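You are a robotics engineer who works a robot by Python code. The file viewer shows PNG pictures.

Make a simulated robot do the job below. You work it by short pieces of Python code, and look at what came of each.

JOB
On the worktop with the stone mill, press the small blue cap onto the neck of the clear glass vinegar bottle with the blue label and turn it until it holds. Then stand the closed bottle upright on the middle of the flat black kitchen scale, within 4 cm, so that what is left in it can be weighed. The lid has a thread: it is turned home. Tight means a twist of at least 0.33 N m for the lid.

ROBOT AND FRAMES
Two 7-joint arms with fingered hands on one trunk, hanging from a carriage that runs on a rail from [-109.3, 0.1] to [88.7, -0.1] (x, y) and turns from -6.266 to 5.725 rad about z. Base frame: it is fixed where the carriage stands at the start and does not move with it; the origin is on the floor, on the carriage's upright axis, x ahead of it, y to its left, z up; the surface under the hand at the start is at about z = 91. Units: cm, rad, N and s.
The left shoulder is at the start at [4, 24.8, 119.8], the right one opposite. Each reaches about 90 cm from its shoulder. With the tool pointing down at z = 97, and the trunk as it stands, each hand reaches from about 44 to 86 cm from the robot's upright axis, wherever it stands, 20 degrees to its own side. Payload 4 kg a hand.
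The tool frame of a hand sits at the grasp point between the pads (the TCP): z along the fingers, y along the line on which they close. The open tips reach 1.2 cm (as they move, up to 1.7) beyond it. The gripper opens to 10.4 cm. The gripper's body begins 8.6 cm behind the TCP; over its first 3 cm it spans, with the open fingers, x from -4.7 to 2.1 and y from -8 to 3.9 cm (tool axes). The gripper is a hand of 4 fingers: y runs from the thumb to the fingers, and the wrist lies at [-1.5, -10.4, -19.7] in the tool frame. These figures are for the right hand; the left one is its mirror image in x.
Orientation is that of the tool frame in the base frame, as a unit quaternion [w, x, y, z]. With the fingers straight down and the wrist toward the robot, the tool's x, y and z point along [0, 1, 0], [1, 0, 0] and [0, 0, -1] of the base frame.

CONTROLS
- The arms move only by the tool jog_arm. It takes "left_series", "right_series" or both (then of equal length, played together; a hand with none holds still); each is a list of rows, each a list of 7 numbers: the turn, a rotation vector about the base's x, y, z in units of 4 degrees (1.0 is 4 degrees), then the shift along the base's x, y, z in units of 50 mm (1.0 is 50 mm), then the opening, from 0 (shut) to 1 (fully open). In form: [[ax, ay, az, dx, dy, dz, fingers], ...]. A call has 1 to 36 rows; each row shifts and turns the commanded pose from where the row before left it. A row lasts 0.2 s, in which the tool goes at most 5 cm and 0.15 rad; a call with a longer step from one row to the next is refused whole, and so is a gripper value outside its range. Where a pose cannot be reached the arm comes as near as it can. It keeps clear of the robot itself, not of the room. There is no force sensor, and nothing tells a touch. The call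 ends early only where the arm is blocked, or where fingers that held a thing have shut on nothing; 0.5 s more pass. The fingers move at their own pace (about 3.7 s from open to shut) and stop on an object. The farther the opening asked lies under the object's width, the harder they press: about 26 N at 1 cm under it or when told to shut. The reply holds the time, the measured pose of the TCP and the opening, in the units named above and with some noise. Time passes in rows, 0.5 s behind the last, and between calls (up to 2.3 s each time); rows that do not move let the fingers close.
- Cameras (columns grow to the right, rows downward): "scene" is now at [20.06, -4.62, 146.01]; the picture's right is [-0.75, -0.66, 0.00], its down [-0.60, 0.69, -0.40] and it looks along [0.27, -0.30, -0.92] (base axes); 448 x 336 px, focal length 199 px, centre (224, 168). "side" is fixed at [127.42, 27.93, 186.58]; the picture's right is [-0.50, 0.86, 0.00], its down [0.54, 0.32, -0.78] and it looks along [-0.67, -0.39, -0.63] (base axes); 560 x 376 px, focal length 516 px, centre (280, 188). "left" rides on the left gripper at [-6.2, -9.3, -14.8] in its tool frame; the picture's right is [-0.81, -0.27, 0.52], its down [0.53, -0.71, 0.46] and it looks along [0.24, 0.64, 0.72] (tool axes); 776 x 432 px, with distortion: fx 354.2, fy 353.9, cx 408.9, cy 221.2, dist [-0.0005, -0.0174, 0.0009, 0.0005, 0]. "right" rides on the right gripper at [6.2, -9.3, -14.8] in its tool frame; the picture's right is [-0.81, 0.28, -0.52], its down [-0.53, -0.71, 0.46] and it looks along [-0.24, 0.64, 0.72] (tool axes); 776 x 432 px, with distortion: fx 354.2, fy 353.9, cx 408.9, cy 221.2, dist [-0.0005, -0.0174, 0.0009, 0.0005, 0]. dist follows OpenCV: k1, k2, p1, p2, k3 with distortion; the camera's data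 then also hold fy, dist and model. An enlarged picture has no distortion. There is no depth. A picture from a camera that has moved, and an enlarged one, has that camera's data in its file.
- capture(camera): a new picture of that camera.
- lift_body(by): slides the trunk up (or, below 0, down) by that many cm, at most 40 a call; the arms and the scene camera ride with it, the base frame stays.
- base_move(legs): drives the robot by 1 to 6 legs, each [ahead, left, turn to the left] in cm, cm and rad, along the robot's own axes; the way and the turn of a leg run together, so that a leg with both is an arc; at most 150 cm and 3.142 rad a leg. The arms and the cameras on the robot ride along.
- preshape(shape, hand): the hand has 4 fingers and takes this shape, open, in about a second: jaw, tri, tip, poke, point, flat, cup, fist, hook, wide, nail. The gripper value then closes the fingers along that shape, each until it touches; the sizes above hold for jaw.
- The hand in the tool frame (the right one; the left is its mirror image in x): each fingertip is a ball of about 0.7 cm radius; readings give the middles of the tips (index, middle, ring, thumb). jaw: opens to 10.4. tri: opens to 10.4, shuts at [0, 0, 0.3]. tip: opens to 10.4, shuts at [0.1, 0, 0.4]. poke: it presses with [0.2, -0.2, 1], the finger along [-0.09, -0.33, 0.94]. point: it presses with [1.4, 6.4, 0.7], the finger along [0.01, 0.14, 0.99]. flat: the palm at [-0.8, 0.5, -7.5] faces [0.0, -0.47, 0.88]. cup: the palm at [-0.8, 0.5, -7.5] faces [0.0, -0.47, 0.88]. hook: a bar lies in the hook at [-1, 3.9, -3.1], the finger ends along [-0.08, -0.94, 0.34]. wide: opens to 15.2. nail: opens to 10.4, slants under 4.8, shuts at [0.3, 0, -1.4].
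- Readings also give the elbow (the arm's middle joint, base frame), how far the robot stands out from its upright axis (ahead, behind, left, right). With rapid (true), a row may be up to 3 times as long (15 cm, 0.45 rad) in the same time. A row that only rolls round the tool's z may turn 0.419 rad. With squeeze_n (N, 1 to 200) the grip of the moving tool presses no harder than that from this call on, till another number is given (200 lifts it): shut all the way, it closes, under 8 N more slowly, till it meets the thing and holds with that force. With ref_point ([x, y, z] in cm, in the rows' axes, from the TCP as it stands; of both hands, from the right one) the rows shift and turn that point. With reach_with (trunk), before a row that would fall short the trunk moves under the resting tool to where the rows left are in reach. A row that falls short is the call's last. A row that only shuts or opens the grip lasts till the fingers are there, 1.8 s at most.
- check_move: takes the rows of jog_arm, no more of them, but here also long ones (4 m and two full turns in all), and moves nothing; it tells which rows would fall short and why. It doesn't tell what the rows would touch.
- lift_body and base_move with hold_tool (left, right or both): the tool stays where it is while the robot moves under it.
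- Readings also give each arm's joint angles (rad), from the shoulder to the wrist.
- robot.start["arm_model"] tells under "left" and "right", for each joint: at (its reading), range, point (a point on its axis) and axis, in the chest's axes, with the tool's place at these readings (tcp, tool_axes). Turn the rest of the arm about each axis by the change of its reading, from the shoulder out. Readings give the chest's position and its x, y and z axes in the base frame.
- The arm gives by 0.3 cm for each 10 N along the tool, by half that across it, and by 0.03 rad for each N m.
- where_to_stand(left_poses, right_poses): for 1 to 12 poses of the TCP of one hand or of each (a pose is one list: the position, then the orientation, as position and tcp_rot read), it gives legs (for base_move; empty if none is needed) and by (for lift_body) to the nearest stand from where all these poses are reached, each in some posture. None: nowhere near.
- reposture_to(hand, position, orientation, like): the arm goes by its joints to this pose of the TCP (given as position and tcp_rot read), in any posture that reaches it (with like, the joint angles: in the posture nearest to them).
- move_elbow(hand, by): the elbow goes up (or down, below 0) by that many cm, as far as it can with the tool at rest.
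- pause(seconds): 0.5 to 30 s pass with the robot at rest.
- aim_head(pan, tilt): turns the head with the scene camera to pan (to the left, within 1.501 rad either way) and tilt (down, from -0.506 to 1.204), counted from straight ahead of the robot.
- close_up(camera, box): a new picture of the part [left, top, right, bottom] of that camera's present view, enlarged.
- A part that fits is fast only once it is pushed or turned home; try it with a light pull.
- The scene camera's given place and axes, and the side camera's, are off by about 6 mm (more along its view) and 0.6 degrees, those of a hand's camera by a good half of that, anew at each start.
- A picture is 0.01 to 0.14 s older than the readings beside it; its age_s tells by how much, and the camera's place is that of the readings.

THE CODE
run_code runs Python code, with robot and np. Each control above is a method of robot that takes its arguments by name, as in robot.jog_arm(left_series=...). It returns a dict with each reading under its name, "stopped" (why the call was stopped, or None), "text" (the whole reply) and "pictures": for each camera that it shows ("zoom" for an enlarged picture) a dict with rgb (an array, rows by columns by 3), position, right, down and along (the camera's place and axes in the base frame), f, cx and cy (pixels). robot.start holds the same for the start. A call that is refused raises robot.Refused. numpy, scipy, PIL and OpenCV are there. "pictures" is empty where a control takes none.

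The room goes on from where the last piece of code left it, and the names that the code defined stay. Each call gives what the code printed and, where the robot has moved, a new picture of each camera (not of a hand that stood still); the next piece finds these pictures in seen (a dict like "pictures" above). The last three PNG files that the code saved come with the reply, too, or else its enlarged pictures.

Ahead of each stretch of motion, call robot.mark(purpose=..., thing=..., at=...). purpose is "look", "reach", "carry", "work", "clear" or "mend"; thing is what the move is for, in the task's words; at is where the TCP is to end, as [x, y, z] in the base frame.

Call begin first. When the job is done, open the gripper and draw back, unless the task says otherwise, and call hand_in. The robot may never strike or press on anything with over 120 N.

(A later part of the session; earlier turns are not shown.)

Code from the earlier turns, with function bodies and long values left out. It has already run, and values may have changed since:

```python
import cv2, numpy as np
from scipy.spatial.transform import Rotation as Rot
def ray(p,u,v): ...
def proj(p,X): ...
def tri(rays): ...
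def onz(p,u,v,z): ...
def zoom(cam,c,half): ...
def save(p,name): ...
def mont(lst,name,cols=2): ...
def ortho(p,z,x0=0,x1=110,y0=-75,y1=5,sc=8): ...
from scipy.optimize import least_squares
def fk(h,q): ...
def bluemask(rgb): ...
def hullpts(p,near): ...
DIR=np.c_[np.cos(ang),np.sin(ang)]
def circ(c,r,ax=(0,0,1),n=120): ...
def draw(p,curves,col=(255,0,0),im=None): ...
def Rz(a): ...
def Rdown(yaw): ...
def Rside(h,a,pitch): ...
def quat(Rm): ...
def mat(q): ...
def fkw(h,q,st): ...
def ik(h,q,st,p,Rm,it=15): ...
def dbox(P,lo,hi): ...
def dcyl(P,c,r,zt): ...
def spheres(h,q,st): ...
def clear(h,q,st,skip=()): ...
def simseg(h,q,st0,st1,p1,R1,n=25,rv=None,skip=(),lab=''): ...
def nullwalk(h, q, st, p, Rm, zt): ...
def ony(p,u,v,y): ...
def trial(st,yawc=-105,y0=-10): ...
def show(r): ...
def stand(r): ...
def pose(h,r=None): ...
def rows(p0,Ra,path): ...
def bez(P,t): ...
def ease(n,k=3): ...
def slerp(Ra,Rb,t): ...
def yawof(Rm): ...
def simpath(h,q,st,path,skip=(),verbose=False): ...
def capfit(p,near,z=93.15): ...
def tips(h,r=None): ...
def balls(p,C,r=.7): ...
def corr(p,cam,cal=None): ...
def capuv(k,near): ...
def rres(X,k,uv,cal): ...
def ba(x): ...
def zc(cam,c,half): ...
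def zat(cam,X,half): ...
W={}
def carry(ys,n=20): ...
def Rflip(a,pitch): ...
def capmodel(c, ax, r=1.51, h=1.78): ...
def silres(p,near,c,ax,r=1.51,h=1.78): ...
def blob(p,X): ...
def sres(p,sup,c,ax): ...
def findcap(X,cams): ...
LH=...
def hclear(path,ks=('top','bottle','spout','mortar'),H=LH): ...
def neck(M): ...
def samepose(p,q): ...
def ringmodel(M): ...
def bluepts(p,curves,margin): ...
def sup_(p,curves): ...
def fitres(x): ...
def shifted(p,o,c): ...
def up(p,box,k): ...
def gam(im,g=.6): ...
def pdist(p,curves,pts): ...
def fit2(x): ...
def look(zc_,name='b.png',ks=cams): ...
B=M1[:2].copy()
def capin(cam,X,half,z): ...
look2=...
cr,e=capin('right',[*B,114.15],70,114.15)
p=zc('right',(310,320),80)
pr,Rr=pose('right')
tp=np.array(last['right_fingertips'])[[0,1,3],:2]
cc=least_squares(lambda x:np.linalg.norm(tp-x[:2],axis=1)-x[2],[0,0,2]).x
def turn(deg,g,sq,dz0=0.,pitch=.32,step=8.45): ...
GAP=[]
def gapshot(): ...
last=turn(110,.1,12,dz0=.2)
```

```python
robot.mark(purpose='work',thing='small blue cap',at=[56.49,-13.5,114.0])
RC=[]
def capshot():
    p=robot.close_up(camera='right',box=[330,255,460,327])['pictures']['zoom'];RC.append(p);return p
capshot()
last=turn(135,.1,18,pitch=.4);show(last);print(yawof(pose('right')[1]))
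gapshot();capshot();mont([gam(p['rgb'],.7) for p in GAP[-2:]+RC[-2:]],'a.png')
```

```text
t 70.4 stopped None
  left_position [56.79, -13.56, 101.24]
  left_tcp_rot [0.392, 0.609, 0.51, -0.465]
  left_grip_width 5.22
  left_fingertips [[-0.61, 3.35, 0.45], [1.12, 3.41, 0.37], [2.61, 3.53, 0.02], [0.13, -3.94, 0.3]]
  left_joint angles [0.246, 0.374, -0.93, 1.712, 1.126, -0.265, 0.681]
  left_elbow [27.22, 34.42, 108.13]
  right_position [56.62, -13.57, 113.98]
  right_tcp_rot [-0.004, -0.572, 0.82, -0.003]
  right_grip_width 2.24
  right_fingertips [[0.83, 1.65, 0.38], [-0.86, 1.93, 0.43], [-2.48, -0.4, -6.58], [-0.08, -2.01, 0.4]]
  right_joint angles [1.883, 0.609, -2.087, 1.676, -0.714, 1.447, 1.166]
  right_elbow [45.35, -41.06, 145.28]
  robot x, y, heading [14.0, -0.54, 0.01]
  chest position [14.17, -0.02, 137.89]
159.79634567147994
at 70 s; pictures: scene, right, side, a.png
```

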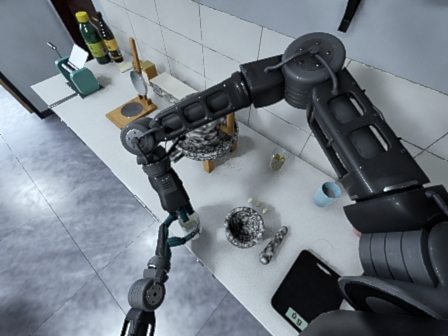

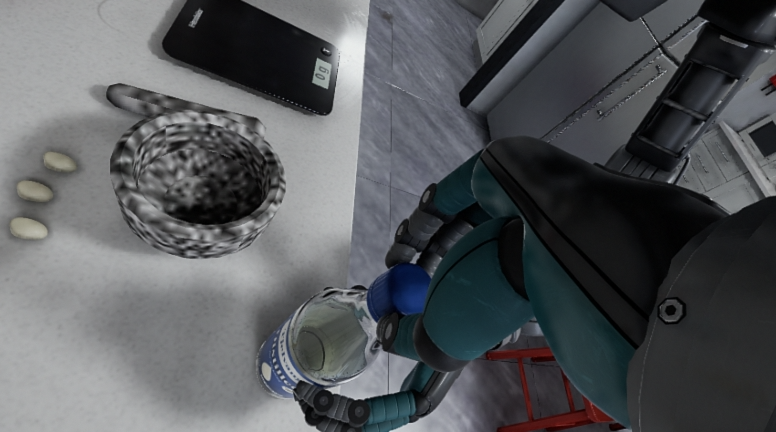

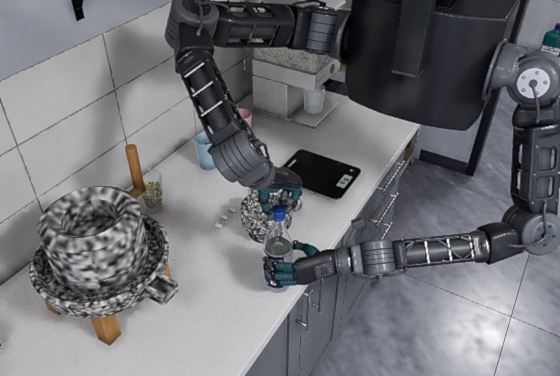

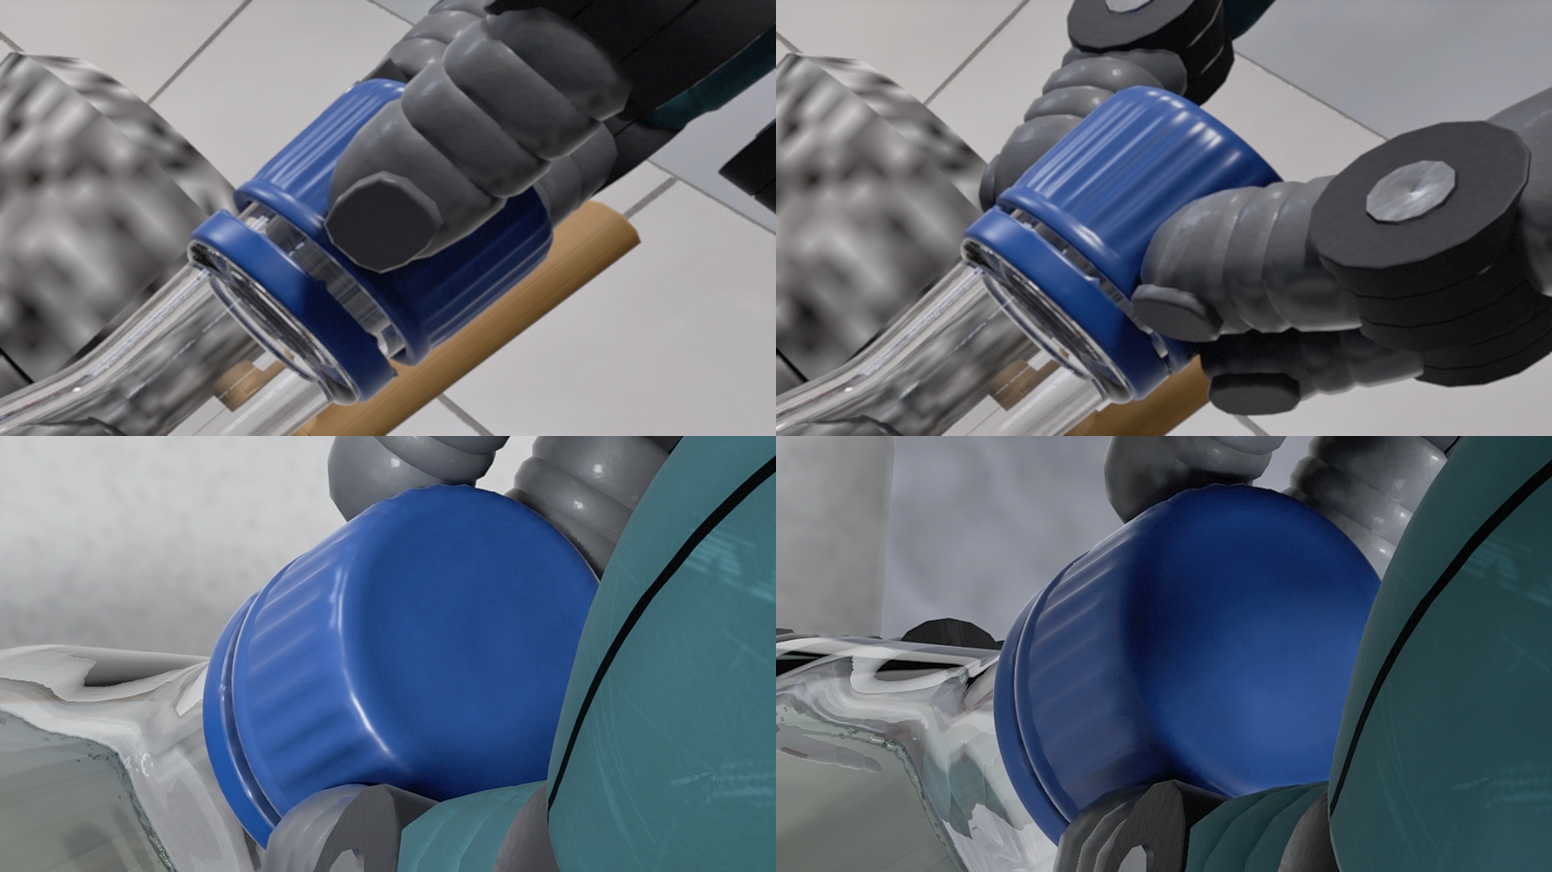

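```python
W['scaleR']=zc('right',(255,62),62);save(W['scaleR'],'a.png')
pr,Rr=pose('right');st=stand(last)
path=[(pr,Rdown(y),.1) for y in np.arange(-208,-305,-8)]
simpath('right',last['right_joint angles'],st,path,skip=('bottle',),verbose=True)
print(robot.check_move(right_series=rows(pr,Rr,path))['text'])
```

```text
[ 56.6 -13.6 114. ] 152 [ 1.89  0.66 -2.1   1.71 -0.7   1.37  1.25] [ 45. -42. 145.] 0.0
[ 56.6 -13.6 114. ] 144 [ 1.91  0.7  -2.11  1.74 -0.68  1.3   1.35] [ 44. -44. 145.] 0.0
[ 56.6 -13.6 114. ] 136 [ 1.92  0.74 -2.13  1.78 -0.68  1.21  1.45] [ 43. -45. 145.] 0.0
[ 56.6 -13.6 114. ] 128 [ 1.95  0.78 -2.15  1.82 -0.68  1.13  1.56] [ 42. -46. 145.] 0.0
[ 56.6 -13.6 114. ] 120 [ 1.97  0.82 -2.18  1.87 -0.69  1.04  1.67] [ 41. -47. 146.] 0.0
[ 56.6 -13.6 114. ] 112 [ 2.    0.86 -2.21  1.92 -0.72  0.94  1.79] [ 40. -48. 146.] 0.0
[ 56.6 -13.6 114. ] 104 [ 2.04  0.89 -2.25  1.97 -0.75  0.85  1.92] [ 39. -48. 146.] 0.0
[ 56.6 -13.6 114. ] 96 [ 2.09  0.91 -2.3   2.02 -0.79  0.75  2.07] [ 38. -49. 147.] 0.0
[ 56.6 -13.6 114. ] 88 [ 2.16  0.92 -2.37  2.08 -0.85  0.64  2.23] [ 37. -49. 148.] 0.0
[ 56.6 -13.6 114. ] 80 [ 2.24  0.91 -2.46  2.13 -0.92  0.53  2.41] [ 37. -49. 149.] 0.0
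[ 56.6 -13.6 114. ] 72 [ 2.33  0.86 -2.57  2.18 -1.    0.41  2.62] [ 36. -48. 151.] 0.0
[ 56.6 -13.6 114. ] 64 [ 2.34  0.88 -2.57  2.23 -1.28  0.39  3.  ] [ 36. -49. 151.] 0.003
[ 56.6 -13.6 114. ] 56 [ 2.34  0.9  -2.57  2.19 -1.21  0.4   3.  ] [ 36. -49. 151.] 0.094
  right err 0.094 jump 0.38 q [ 2.34  0.9  -2.57  2.19 -1.21  0.4   3.  ] elb [ 36. -49. 151.] {'shelf': 1.5}
every row is in reach
right fingertips at the last pose, as now bent (base frame): [[56.8, -11.6, 113.5], [58.4, -12.4, 113.5], [58.4, -15.1, 120.5], [55.6, -15.2, 113.6]]
at 70 s; pictures: scene, side, a.png
```

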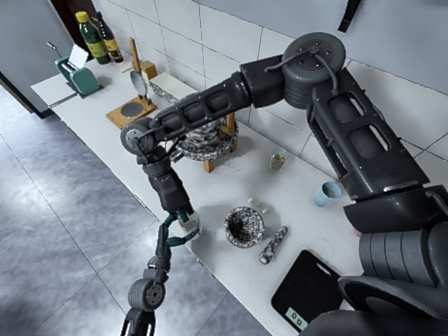

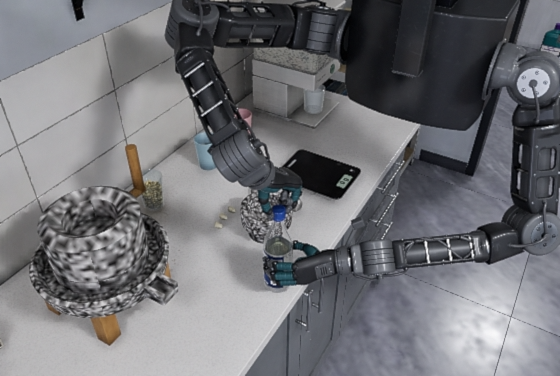

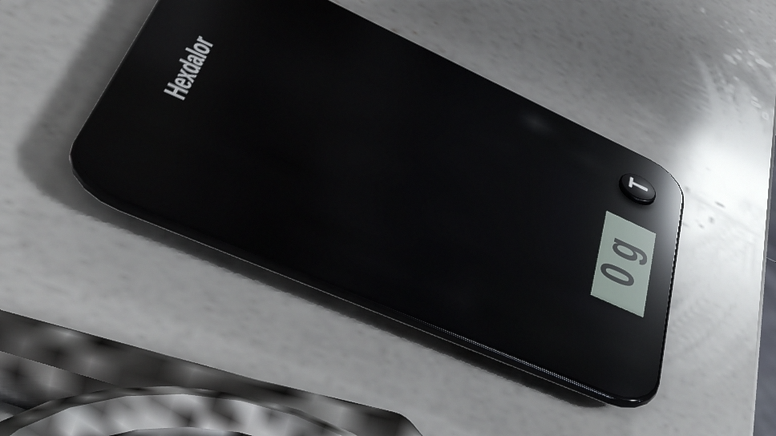

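```python
robot.mark(purpose='work',thing='small blue cap',at=[56.55,-13.5,113.9])
last=turn(67.5,.1,24,pitch=.4);show(last);print(yawof(pose('right')[1]))
gapshot();capshot();mont([gam(p['rgb'],.7) for p in GAP[-2:]+RC[-2:]],'a.png')
```

```text
t 72.4 stopped None
  left_position [56.68, -13.69, 101.22]
  left_tcp_rot [0.388, 0.61, 0.51, -0.466]
  left_grip_width 5.03
  left_fingertips [[-0.61, 3.35, 0.45], [1.12, 3.41, 0.37], [2.61, 3.53, 0.02], [-0.26, -3.61, 0.35]]
  left_joint angles [0.251, 0.368, -0.934, 1.707, 1.126, -0.272, 0.682]
  left_elbow [27.25, 34.36, 107.97]
  right_position [56.45, -13.35, 113.71]
  right_tcp_rot [-0.003, -0.021, 1.0, 0.0]
  right_grip_width 1.62
  right_fingertips [[0.72, 0.97, 0.2], [-0.96, 0.5, -0.27], [-2.48, -0.4, -6.58], [1.14, 0.27, -0.49]]
  right_joint angles [2.009, 0.955, -2.204, 2.044, -0.918, 0.75, 2.211]
  right_elbow [37.77, -49.48, 145.05]
  robot x, y, heading [14.01, -0.55, 0.01]
  chest position [14.14, -0.02, 137.92]
92.40604745045736
at 72 s; pictures: scene, right, side, a.png
```

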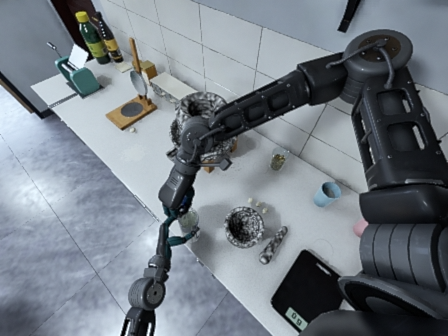

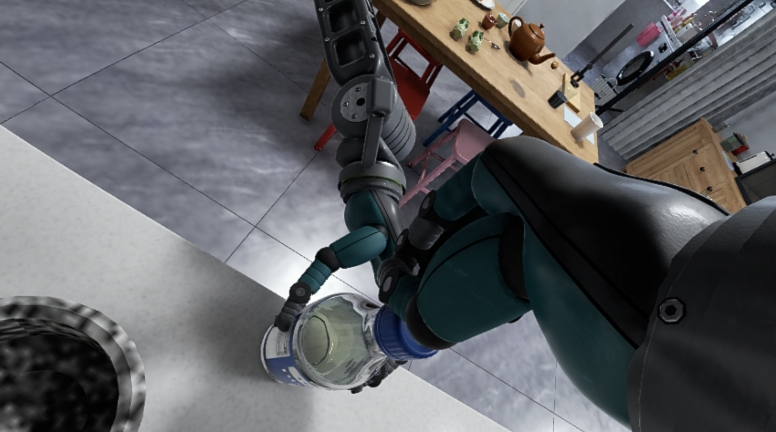

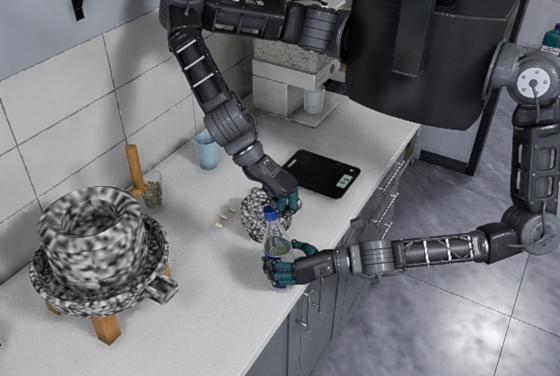

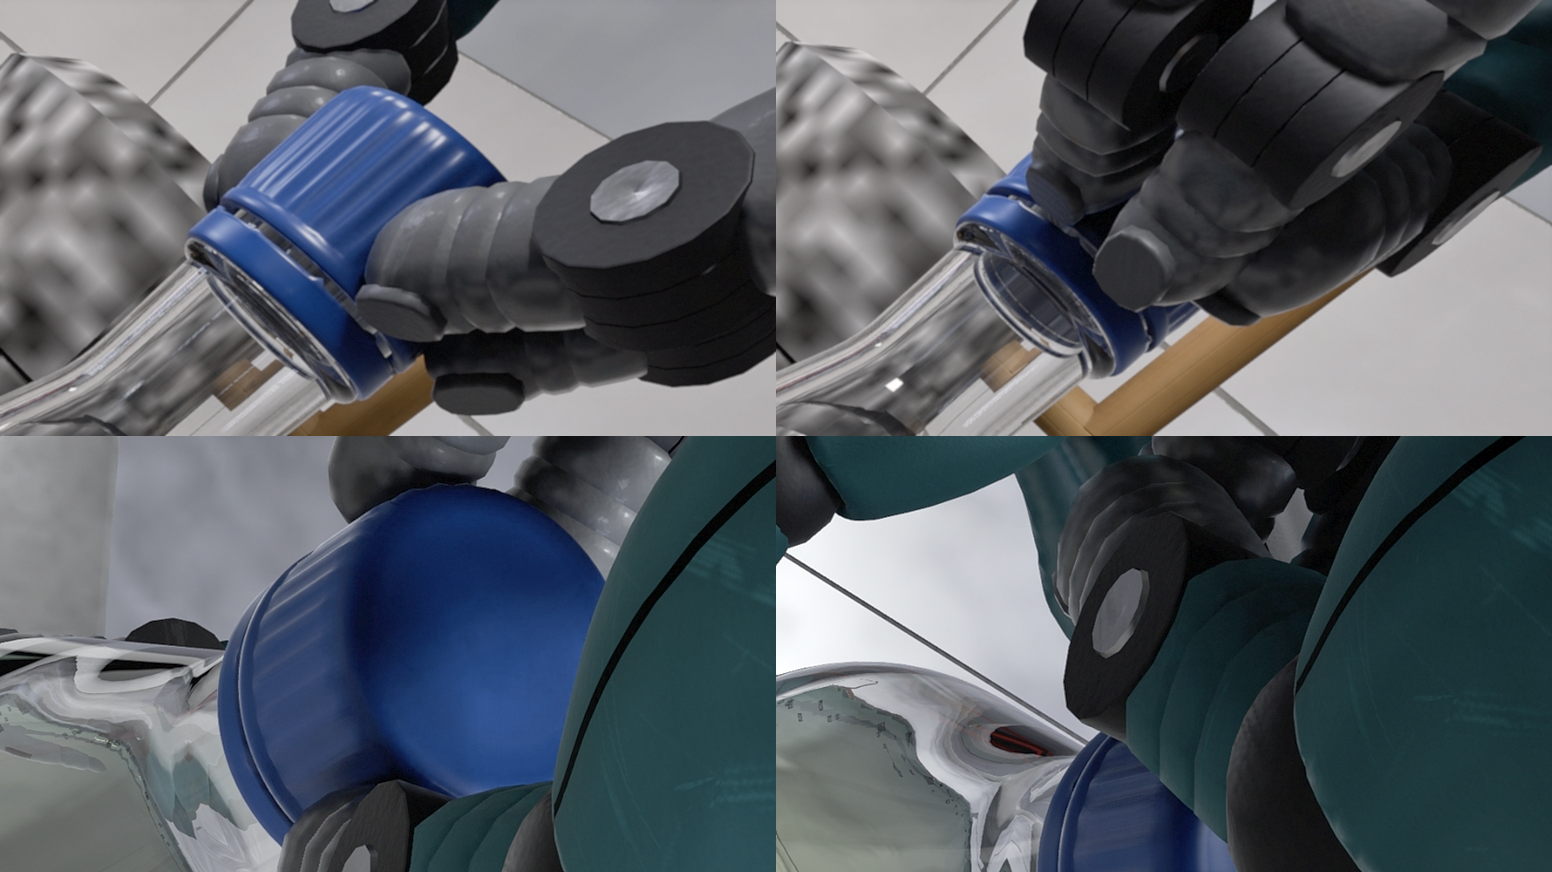

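```python
def bottlemodel(base,top):
    base=np.array(base,float);ax=np.array(top,float)-base;ax/=np.linalg.norm(ax)
    return [circ(base+ax*h,r,ax) for h,r in((.4,3.2),(6,3.27),(12.8,3.27),(21.5,1.56),(23.4,1.5))]
def lookb(base,top,name='b.png',ks=('left','right','side','scene')):
    ims=[];mid=(np.array(base)+np.array(top))/2
    for cam,half in [('left',216),('right',80),('side',50),('scene',28)]:
        if cam not in ks:continue
        p=zat(cam,mid,half)
        if cam=='scene':p=up(p,(0,0,448,336),1.3)
        W['b'+cam]=p;ims.append(draw(p,bottlemodel(base,top),im=gam(p['rgb'],.8)))
    mont(ims,name)
lookb([56.6,-13.45,91.12],[56.5,-13.45,114.5])
```

```text
at 72 s; pictures: b.png
```

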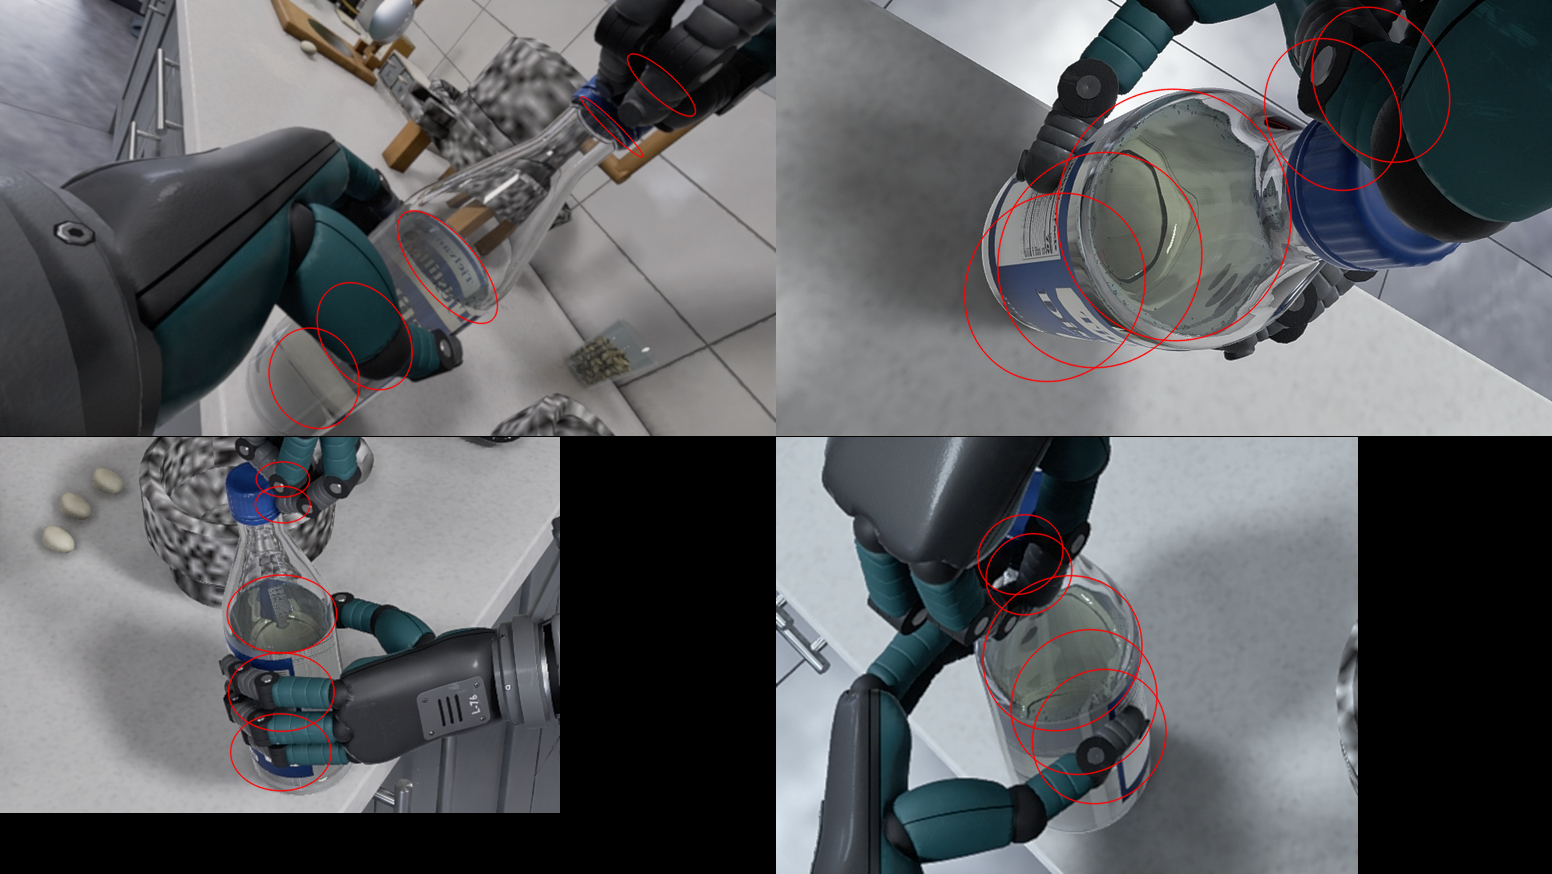

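```python
pr,Rr=pose('right');st=stand(last)
def RflipR(a,pitch): return Rside('left',a,pitch)
RH=LH*[-1,1,1,1]
Cc=np.array([56.5,-13.0,113.7])
def chestclear(q):
    P,r=spheres('right',q,st);P=P[6:];r=r[6:];return (dbox(P,[st[0]-9,-17,st[2]-17],[st[0]+18,17,st[2]+14])-r).min()
for a0,pit in((40,20),(50,20),(40,12)):
    Ra=RflipR(a0,pit);p1=pr+[0,.7,3.2];pre=Cc-5*Ra[:,2]+[0,0,1.5]
    PR=[(pr+[0,.4,1.4],Rr,.1),(p1,Rr,.1)]+[(bez([p1,p1+[-1,-1,3],pre],t),slerp(Rr,Ra,t),.5) for t in ease(13,2)]
    q=simpath('right',last['right_joint angles'],st,PR,skip=('bottle',))
    rest=[(Cc,Ra,.5)]+[(Cc,RflipR(a,pit),.5) for a in np.arange(a0-8,-50,-8)]
    for w in rest[::2]:
        q=simpath('right',q,st,[w],skip=('bottle',));print('     a',round(yawof(w[1])-90),'chest',round(chestclear(q),1))
    print(robot.check_move(right_series=rows(pr,Rr,PR+rest))['text'][:400])
```

```text
right err 0.000 jump 0.30 q [ 1.76  1.59 -2.19  2.34 -0.35  0.55  0.08] elb [ 20. -57. 136.] {'shelf': 6.7, 'wall': 4.7}
  right err 0.000 jump 0.28 q [ 1.67  1.36 -2.18  2.21 -0.07  0.45 -0.18] elb [ 28. -56. 137.] {'wall': 6.0}
     a 40 chest 16.0
  right err 0.000 jump 0.44 q [ 1.25  1.43 -1.81  2.38  0.37  0.09 -0.62] elb [ 25. -57. 135.] {'wall': 5.5}
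     a 24 chest 10.7
  right err 0.000 jump 1.38 q [-0.13  1.18 -0.46  2.5   0.26 -0.33 -0.72] elb [ 19. -54. 124.] {'wall': 7.7}
     a 8 chest 4.9
  right err 0.055 jump 0.81 q [ 0.56  1.19 -1.27  2.51 -0.45 -0.77  0.07] elb [ 27. -54. 126.] {}
     a -8 chest 0.3
  right err 0.038 jump 0.62 q [ 1.13  0.94 -1.87  2.51 -0.44 -1.39  0.31] elb [ 37. -49. 128.] {}
     a -24 chest -2.7
  right err 0.000 jump 0.40 q [ 1.07  0.74 -1.77  2.46 -0.36 -1.79  0.31] elb [ 41. -44. 125.] {}
     a -40 chest -3.2
right hand would fall short: row 21, 22, 23, 24, 25, 26, 27 (row 21: joint 4 at its end (1 is at the shoulder); short by 0.1 cm and 0.122 rad; another posture of the arm reaches the last pose; with reach_with the robot looks for a place from which the rows are in reach)
right fingertips at the last pose, as now bent (base frame): [[57.4, -12.4, 113.1], [57.1, -12.9, 114.8], [52.8, -9.4, 118.4], [5
  right err 0.000 jump 0.25 q [ 1.64  1.51 -2.03  2.2  -0.31  0.78  0.03] elb [ 23. -57. 137.] {'shelf': 6.7, 'wall': 5.0}
  right err 0.000 jump 0.20 q [ 1.56  1.31 -2.04  2.09 -0.19  0.68 -0.09] elb [ 29. -55. 136.] {'wall': 6.6}
     a 50 chest 17.0
  right err 0.000 jump 0.36 q [ 1.49  1.4  -2.02  2.28 -0.09  0.32 -0.17] elb [ 26. -56. 136.] {'wall': 5.7}
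     a 34 chest 14.2
  right err 0.000 jump 1.14 q [ 0.36  1.4  -0.92  2.43  0.4  -0.07 -0.71] elb [ 23. -56. 131.] {'wall': 5.7}
     a 18 chest 8.5
  right err 0.022 jump 0.47 q [-0.02  1.17 -0.61  2.51 -0.07 -0.44 -0.4 ] elb [ 21. -54. 124.] {}
     a 2 chest 3.2
  right err 0.059 jump 1.11 q [ 0.99  1.11 -1.72  2.51 -0.5  -1.04  0.25] elb [ 32. -52. 128.] {}
     a -14 chest -1.4
  right err 0.012 jump 0.52 q [ 1.13  0.86 -1.85  2.51 -0.39 -1.55  0.32] elb [ 39. -47. 127.] {}
     a -30 chest -3.3
  right err 0.000 jump 0.36 q [ 1.07  0.65 -1.75  2.41 -0.33 -1.91  0.33] elb [ 42. -42. 124.] {}
     a -46 chest -2.7
right hand would fall short: row 22, 23, 24, 25, 26, 27, 28 (row 22: joint 4 at its end (1 is at the shoulder); short by 0.1 cm and 0.07 rad; another posture of the arm reaches the last pose; with reach_with the robot looks for a place from which the rows are in reach)
right fingertips at the last pose, as now bent (base frame): [[57.4, -12.4, 113.1], [57.1, -12.9, 114.8], [52.7, -9.5, 118.4], [56
  right err 0.000 jump 0.37 q [ 1.71  1.59 -2.25  2.3  -0.08  0.58 -0.34] elb [ 20. -57. 136.] {'shelf': 6.7, 'wall': 4.7}
  right err 0.000 jump 0.30 q [ 1.64  1.35 -2.23  2.18  0.23  0.52 -0.6 ] elb [ 28. -56. 137.] {'wall': 6.1, 'mortar': 7.9}
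     a 40 chest 15.9
  right err 0.000 jump 0.75 q [ 1.25  1.42 -1.9   2.35  0.95  0.24 -1.35] elb [ 25. -56. 135.] {'wall': 5.6, 'mortar': 7.6}
     a 24 chest 10.5
  right err 0.000 jump 1.24 q [ 1.03  1.37 -1.76  2.47  2.17  0.46 -2.59] elb [ 26. -56. 133.] {'wall': 6.0, 'mortar': 7.6}
     a 8 chest 4.5
  right err 0.019 jump 0.48 q [ 1.08  1.18 -1.89  2.51  2.39  0.94 -2.8 ] elb [ 31. -54. 130.] {'mortar': 7.1}
     a -8 chest -0.8
  right err 0.000 jump 0.48 q [ 1.05  0.95 -1.87  2.51  2.51  1.42 -2.89] elb [ 36. -49. 126.] {}
     a -24 chest -3.8
  right err 0.000 jump 0.38 q [ 0.97  0.71 -1.77  2.41  2.58  1.8  -2.94] elb [ 40. -44. 122.] {}
     a -40 chest -3.5
right hand would fall short: row 22, 23, 24, 25, 26 (row 22: joint 4 at its end (1 is at the shoulder); short by 0.2 cm and 0.14 rad; another posture of the arm reaches the last pose; with reach_with the robot looks for a place from which the rows are in reach)
right fingertips at the last pose, as now bent (base frame): [[57.5, -12.5, 113.1], [57.1, -12.8, 114.8], [52.4, -8.9, 117.6], [56.4, -12.
at 72 s; pictures: scene, side
```

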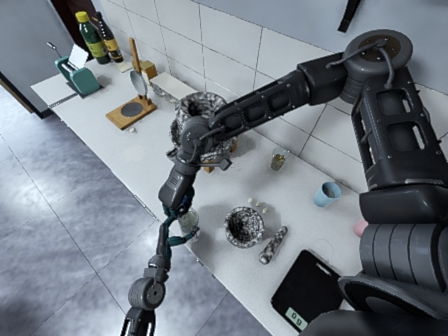

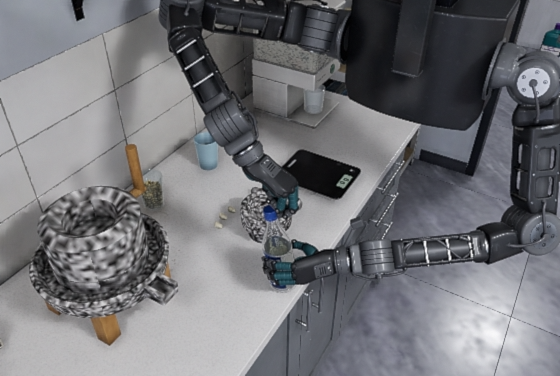

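```python
A0=55;PIT=18
Cc=np.array([56.2,-12.5,113.7]);Ra=RflipR(A0,PIT);p1=pr+[0,.7,3.4];pre=Cc-6*Ra[:,2]+[0,0,2.2]
PR=[(pr+[0,.4,1.5],Rr,.1),(p1,Rr,.2)]+[(bez([p1,p1+[-1,-1,2.5],pre],t),slerp(Rr,Ra,t),.5+.4*t) for t in ease(13,2)]
q=simpath('right',last['right_joint angles'],st,PR,skip=('bottle',),verbose=True)
rr=rows(pr,Rr,PR);print(max(np.linalg.norm(x[:3]) for x in rr)*4)
c=robot.check_move(right_series=rr);print(c['text'])
if 'every row is in reach' in c['text']:
    robot.mark(purpose='mend',thing='small blue cap',at=[float(v) for v in Cc])
    last=robot.jog_arm(right_series=rr,squeeze_n=12);show(last)
    gapshot();mont([gam(p['rgb'],.7) for p in (GAP[-3],GAP[-1])],'a.png')
    lookb([56.0,-12.15,91.5],[57.0,-15.1,114.7])
```

```text
[ 56.4 -13.  115.2] 92 [ 2.04  0.95 -2.19  2.05 -0.91  0.77  2.23] [ 38. -50. 146.] 0.0
[ 56.4 -12.6 117.1] 92 [ 2.07  0.95 -2.17  2.05 -0.89  0.8   2.25] [ 37. -50. 146.] 0.0
[ 56.4 -12.7 117.3] 94 [ 2.07  0.99 -2.17  2.08 -0.9   0.79  2.2 ] [ 37. -50. 146.] 0.0
[ 56.2 -12.9 117.7] 98 [ 2.05  1.05 -2.15  2.13 -0.92  0.75  2.09] [ 35. -52. 145.] 0.0
[ 56.  -13.2 118. ] 103 [ 2.03  1.12 -2.13  2.17 -0.92  0.73  1.96] [ 34. -53. 144.] 0.0
[ 55.7 -13.4 118.2] 107 [ 2.    1.19 -2.1   2.2  -0.91  0.7   1.81] [ 32. -54. 142.] 0.0
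[ 55.5 -13.8 118.4] 112 [ 1.96  1.26 -2.08  2.23 -0.88  0.68  1.63] [ 31. -55. 141.] 0.0
[ 55.2 -14.1 118.5] 116 [ 1.91  1.32 -2.05  2.25 -0.83  0.67  1.44] [ 29. -55. 140.] 0.0
[ 54.9 -14.5 118.5] 121 [ 1.86  1.37 -2.02  2.26 -0.76  0.67  1.22] [ 28. -56. 139.] 0.0
[ 54.6 -14.9 118.5] 126 [ 1.8   1.42 -2.01  2.26 -0.67  0.68  0.99] [ 26. -56. 138.] 0.0
[ 54.3 -15.3 118.5] 130 [ 1.76  1.45 -1.99  2.25 -0.57  0.71  0.75] [ 25. -57. 138.] 0.0
[ 53.9 -15.8 118.3] 135 [ 1.71  1.48 -1.99  2.23 -0.47  0.75  0.52] [ 24. -57. 137.] 0.0
[ 53.5 -16.3 118.2] 139 [ 1.67  1.5  -1.99  2.21 -0.39  0.8   0.29] [ 24. -57. 137.] 0.0
[ 53.1 -16.9 117.9] 143 [ 1.64  1.5  -2.    2.17 -0.32  0.87  0.08] [ 23. -57. 137.] 0.0
[ 52.9 -17.2 117.8] 145 [ 1.62  1.5  -2.01  2.15 -0.28  0.9  -0.02] [ 23. -57. 137.] 0.0
  right err 0.000 jump 0.24 q [ 1.62  1.5  -2.01  2.15 -0.28  0.9  -0.02] elb [ 23. -57. 137.] {'shelf': 6.7, 'wall': 5.0, 'handle': 7.2}
7.272856288238318
every row is in reach
right fingertips at the last pose, as now bent (base frame): [[52.3, -16.7, 117.1], [52.7, -16.9, 118.9], [50.2, -22.0, 122.3], [52.4, -17.8, 117.0]]
t 75.9 stopped None
  left_position [56.75, -13.36, 101.31]
  left_tcp_rot [0.39, 0.608, 0.511, -0.466]
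  left_grip_width 5.07
  left_fingertips [[-0.57, 3.17, 0.32], [1.13, 3.29, 0.38], [2.85, 3.46, -0.04], [0.09, -3.64, 0.26]]
  left_joint angles [0.244, 0.374, -0.929, 1.714, 1.122, -0.269, 0.684]
  left_elbow [27.2, 34.43, 108.14]
  right_position [53.05, -17.28, 117.93]
  right_tcp_rot [0.524, -0.371, 0.717, 0.271]
  right_grip_width 9.4
  right_fingertips [[0.78, 5.43, 0.44], [-0.72, 5.36, 0.38], [-2.51, -0.74, -5.44], [-0.02, -5.41, 0.28]]
  right_joint angles [1.569, 1.503, -1.943, 2.15, -0.284, 0.902, -0.016]
  right_elbow [23.39, -56.99, 136.82]
  robot x, y, heading [14.01, -0.55, 0.01]
  chest position [14.15, 0.02, 137.93]
at 76 s; pictures: scene, right, side, a.png, b.png
```

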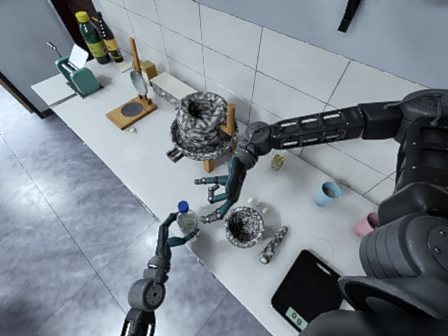

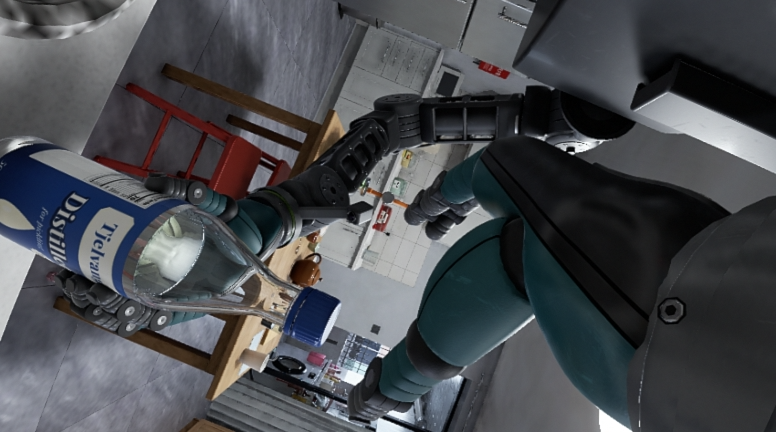

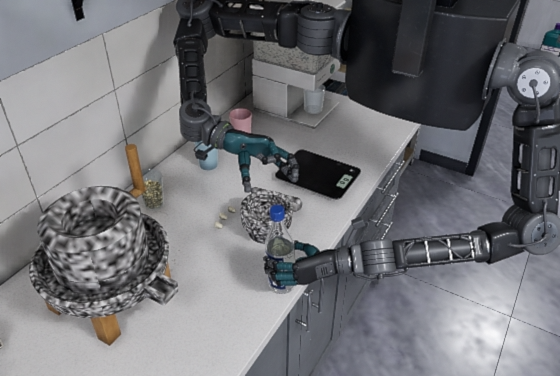

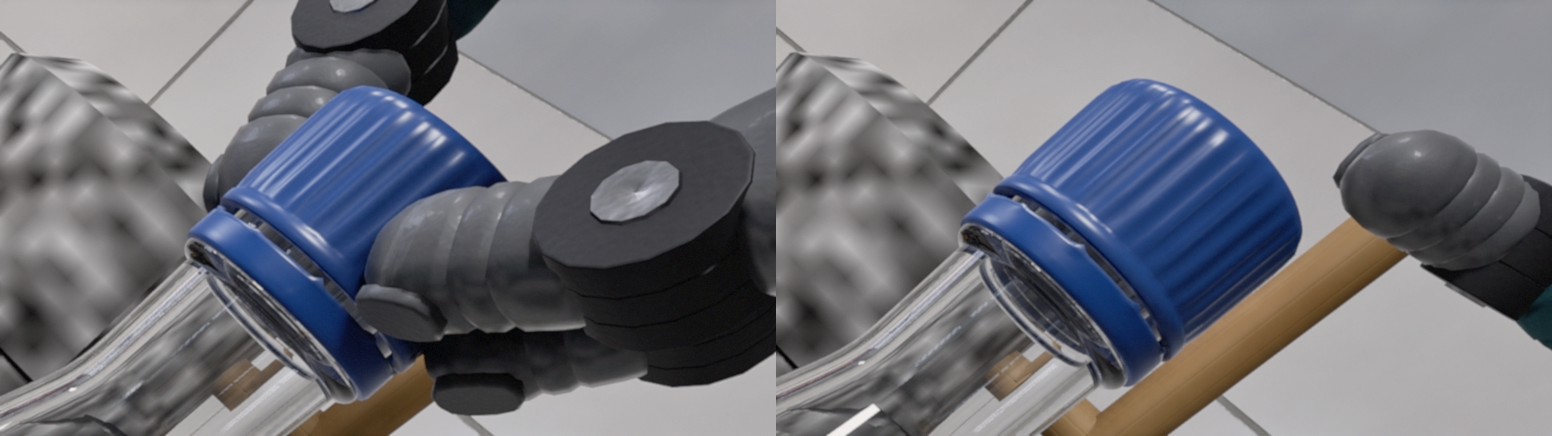

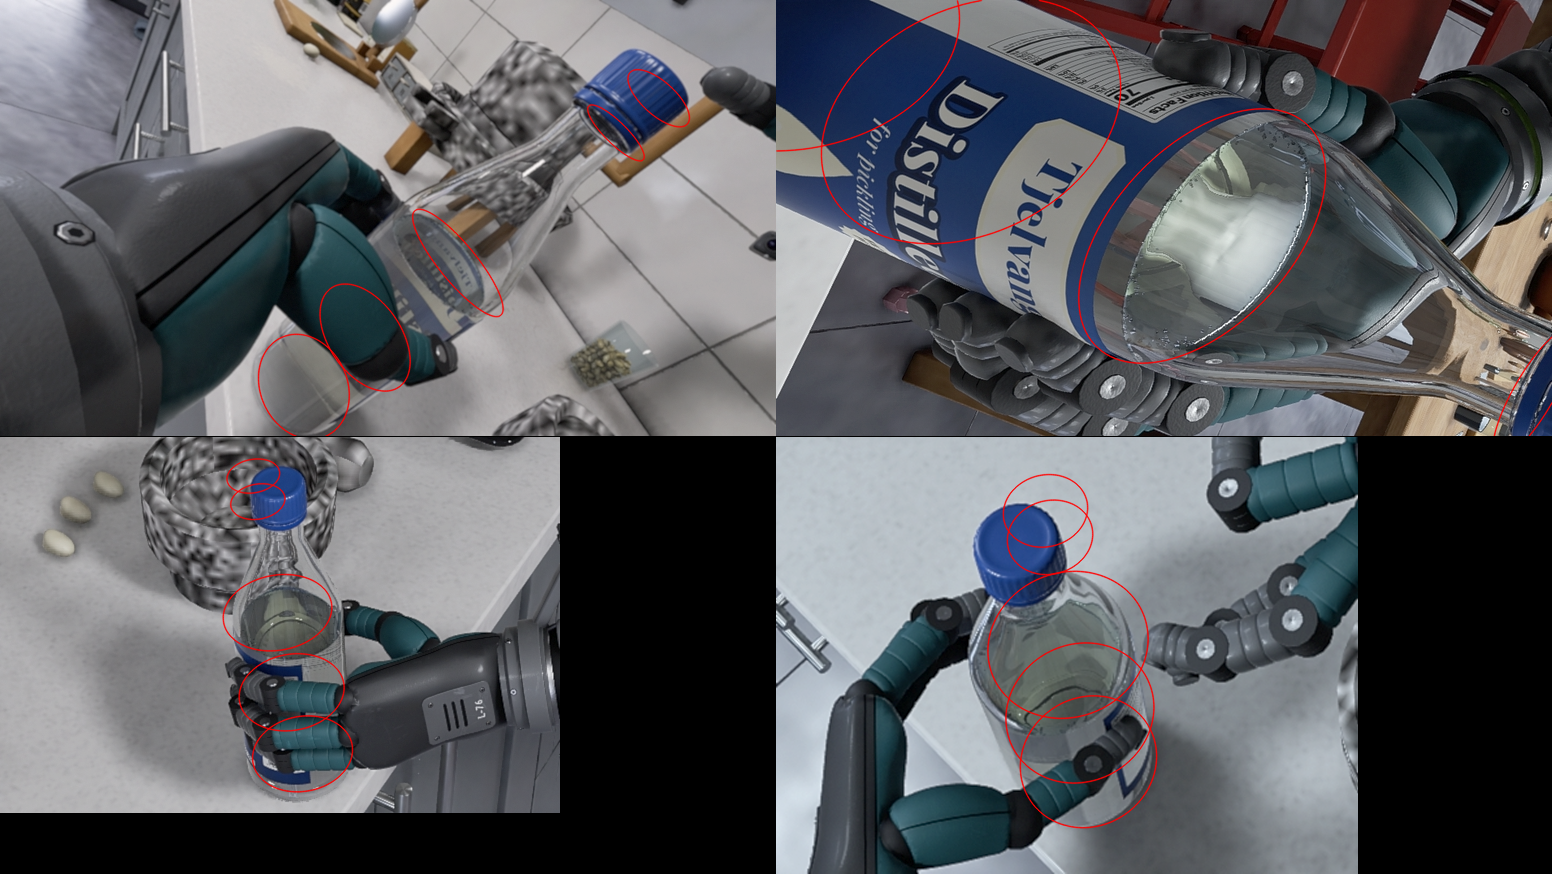

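```python
def capfit3(X,cams_=(('left',75),('right',60),('side',32),('scene',28)),ax=(0,0,1)):
    data=[]
    for cam,half in cams_:
        p=zat(cam,X,half);W['c'+cam]=p
        r_,g_,b_=[p['rgb'][...,i].astype(int) for i in range(3)]
        mk=cv2.morphologyEx(((b_>r_*1.35+10)&(b_>g_*1.15+6)).astype(np.uint8),cv2.MORPH_OPEN,np.ones((3,3)))
        uv=proj(p,X)[0];dep=(np.array(X)-p['position'])@p['along'];ys,xs=np.nonzero(mk);k=np.hypot(xs-uv[0],ys-uv[1])<2.8*p['f']/dep
        sup=(np.c_[xs[k],ys[k]]@DIR.T).max(0)+.5
        upv=proj(p,np.array(X)+[0,0,1])[0]-uv;vis=DIR@upv/np.linalg.norm(upv)>.1
        data.append((p,sup,vis,dep))
    f=lambda x:np.concatenate([((sup_(p,capmodel(x,ax,1.56,1.75))-sup)*dep/p['f'])[vis] for p,sup,vis,dep in data])
    r=least_squares(f,X);r=least_squares(f,r.x,loss='soft_l1',f_scale=.1);return r.x,np.median(abs(r.fun))
Cc,e=capfit3(np.array([56.7,-13.5,113.9]));print(Cc,e)
BASE=np.array([56.6,-12.3,91.25])
ims=[]
for cam,X,half in(('side',[56.6,-12.6,98],32),('left',[56.6,-12.4,94],90),('right',[56.6,-12.6,98],100),('scene',[56.6,-12.6,100],28)):
    p=zat(cam,X,half)
    if cam in('side','scene'):p=up(p,(0,0,p['rgb'].shape[1],p['rgb'].shape[0]),1.3)
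    W['b'+cam]=p;ims.append(draw(p,bottlemodel(BASE,Cc),im=gam(p['rgb'],.9)))
mont(ims,'b.png')
```

```text
[ 56.90679379 -13.51787525 113.97929942] 0.047168364205328044
at 76 s; pictures: b.png
```

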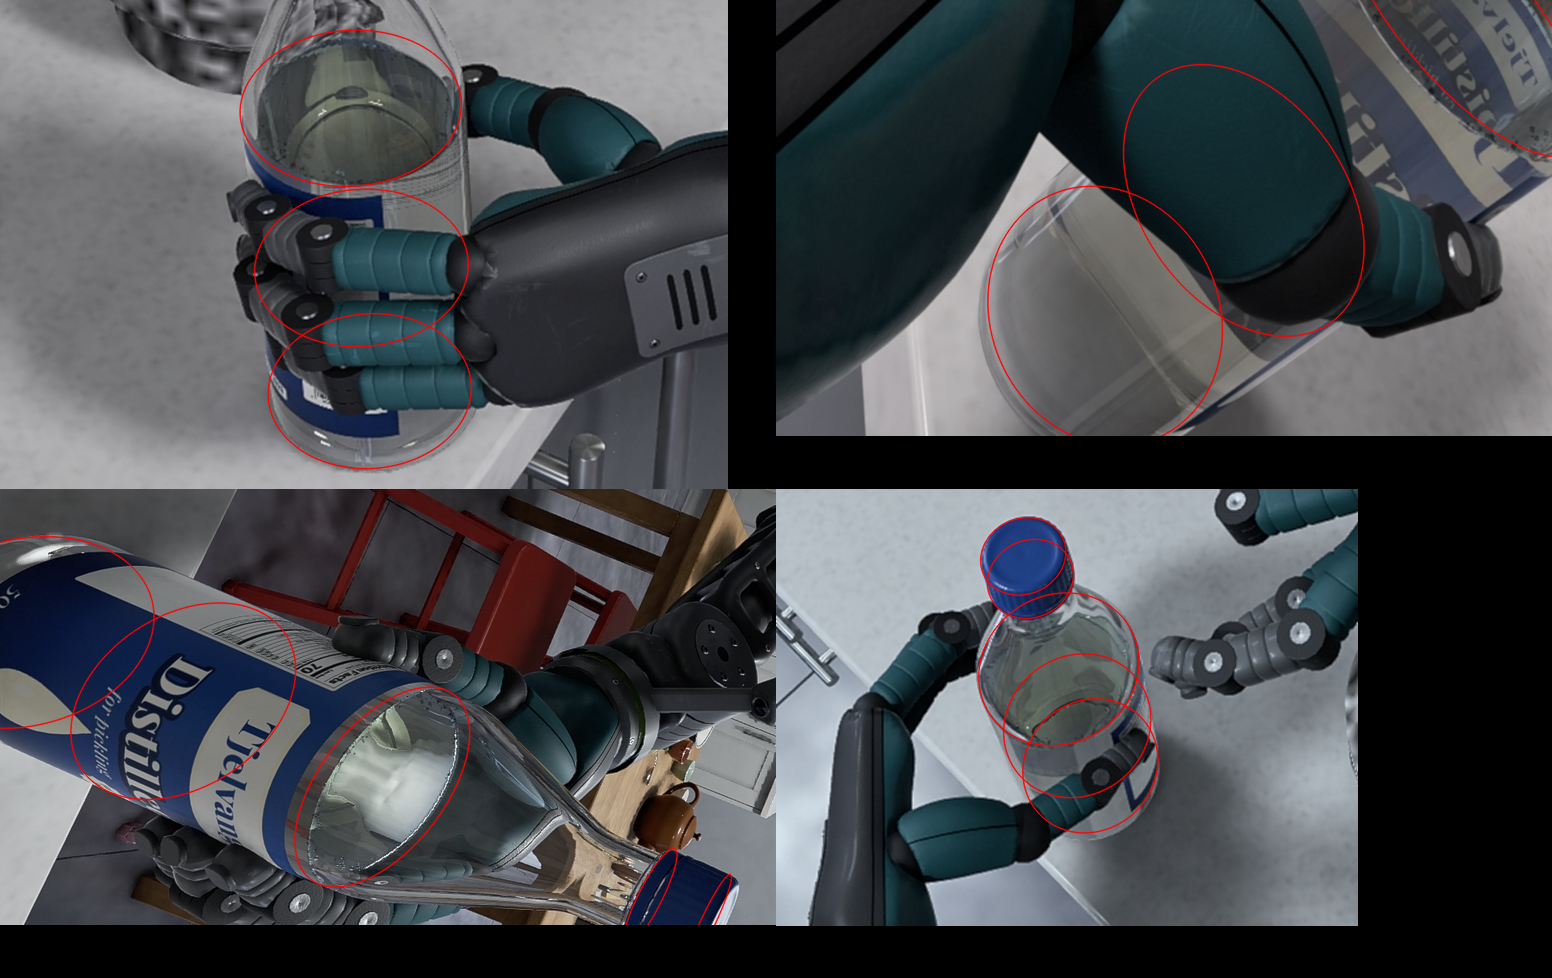

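```python
robot.mark(purpose='mend',thing='small blue cap',at=[56.6,-12.15,113.9])
last=robot.preshape(shape='tip',hand='right');print(last['right_fingertips'])
BASE=np.array([56.6,-12.15,91.3]);ax=Cc-BASE;L=np.linalg.norm(ax);ax/=L
rv=np.cross(ax,[0,0,1]);pl,Rl=pose('left');pr,Rr=pose('right')
Cn=BASE+[0,0,L-.18];offR=np.array([0.05,-.2,.2]);tgr=Cn+[0,0,.05]-Ra@offR
T=ease(9,3)
PL=[];
for t in T:
    t=min(1,t*1.6);Rt=Rot.from_rotvec(rv*t).as_matrix();PL.append((BASE+Rt@(pl-BASE)-[0,0,.5*t],Rt@Rl,.35))
PR=[(bez([pr,tgr-2.5*Ra[:,2]+[0,0,.5],tgr],t),slerp(Rr,Ra,t),.52) for t in T]
simpath('left',last['left_joint angles'],st,PL,skip=('bottle',));simpath('right',last['right_joint angles'],st,PR,skip=('bottle',))
rl=rows(pl,Rl,PL);rr=rows(pr,Rr,PR);c=robot.check_move(left_series=rl,right_series=rr);print(c['text'])
if 'every row is in reach' in c['text']:
    last=robot.jog_arm(left_series=rl,right_series=rr);show(last)
    B=Cn[:2].copy();ims=[]
    for cam,half in [('left',100),('right',70),('side',32),('scene',28)]:
        p=zat(cam,Cn,half)
        if cam in('side','scene'):H,Wd=p['rgb'].shape[:2];p=up(p,(Wd//2-150,H//2-100,Wd//2+150,H//2+100),2.5)
        W['k'+cam]=p;ims.append(draw(p,balls(p,tips('right')[[0,3]])+capmodel(Cn,(0,0,1),1.56,1.75),im=gam(p['rgb'],.8)))
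    mont(ims,'b.png')
```

```text
[[0.35, 5.45, 0.37], [-0.96, -0.3, -4.38], [-2.51, -0.74, -5.44], [0.05, -5.88, 0.21]]
  left err 0.000 jump 0.22 q [ 0.34  0.45 -1.08  1.68  1.64 -0.1   0.28] elb [ 29.  37. 110.] {'top': 6.0, 'mortar': 7.1}
  right err 0.000 jump 0.04 q [ 1.49  1.27 -1.95  2.04 -0.2   0.77 -0.12] elb [ 31. -55. 136.] {'wall': 5.1, 'handle': 6.9}
every row is in reach
left fingertips at the last pose, as now bent (base frame): [[59.6, -14.1, 101.4], [59.8, -13.8, 99.8], [60.2, -13.1, 98.2], [52.9, -12.6, 100.6]]
right fingertips at the last pose, as now bent (base frame): [[51.9, -8.7, 113.9], [54.4, -15.8, 116.2], [54.4, -16.2, 118.0], [61.4, -15.5, 113.9]]
t 79.2 stopped None
  left_position [56.67, -13.01, 101.06]
  left_tcp_rot [0.413, 0.599, 0.492, -0.477]
  left_grip_width 5.08
  left_fingertips [[-0.57, 3.17, 0.32], [1.13, 3.29, 0.38], [2.72, 3.47, -0.06], [0.0, -3.65, 0.34]]
  left_joint angles [0.326, 0.436, -1.052, 1.682, 1.574, -0.12, 0.339]
  left_elbow [29.0, 36.31, 109.55]
  right_position [56.51, -12.1, 113.77]
  right_tcp_rot [0.522, -0.375, 0.716, 0.274]
  right_grip_width 5.22
  right_fingertips [[0.01, 3.44, 0.38], [-0.88, -0.38, -4.68], [-2.51, -0.74, -5.44], [0.07, -3.42, 0.29]]
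  right_joint angles [1.534, 1.255, -2.005, 2.035, -0.168, 0.77, -0.147]
  right_elbow [31.09, -54.82, 136.32]
  robot x, y, heading [14.01, -0.55, 0.01]
  chest position [14.02, 0.02, 137.84]
at 79 s; pictures: scene, right, left, side, b.png
```

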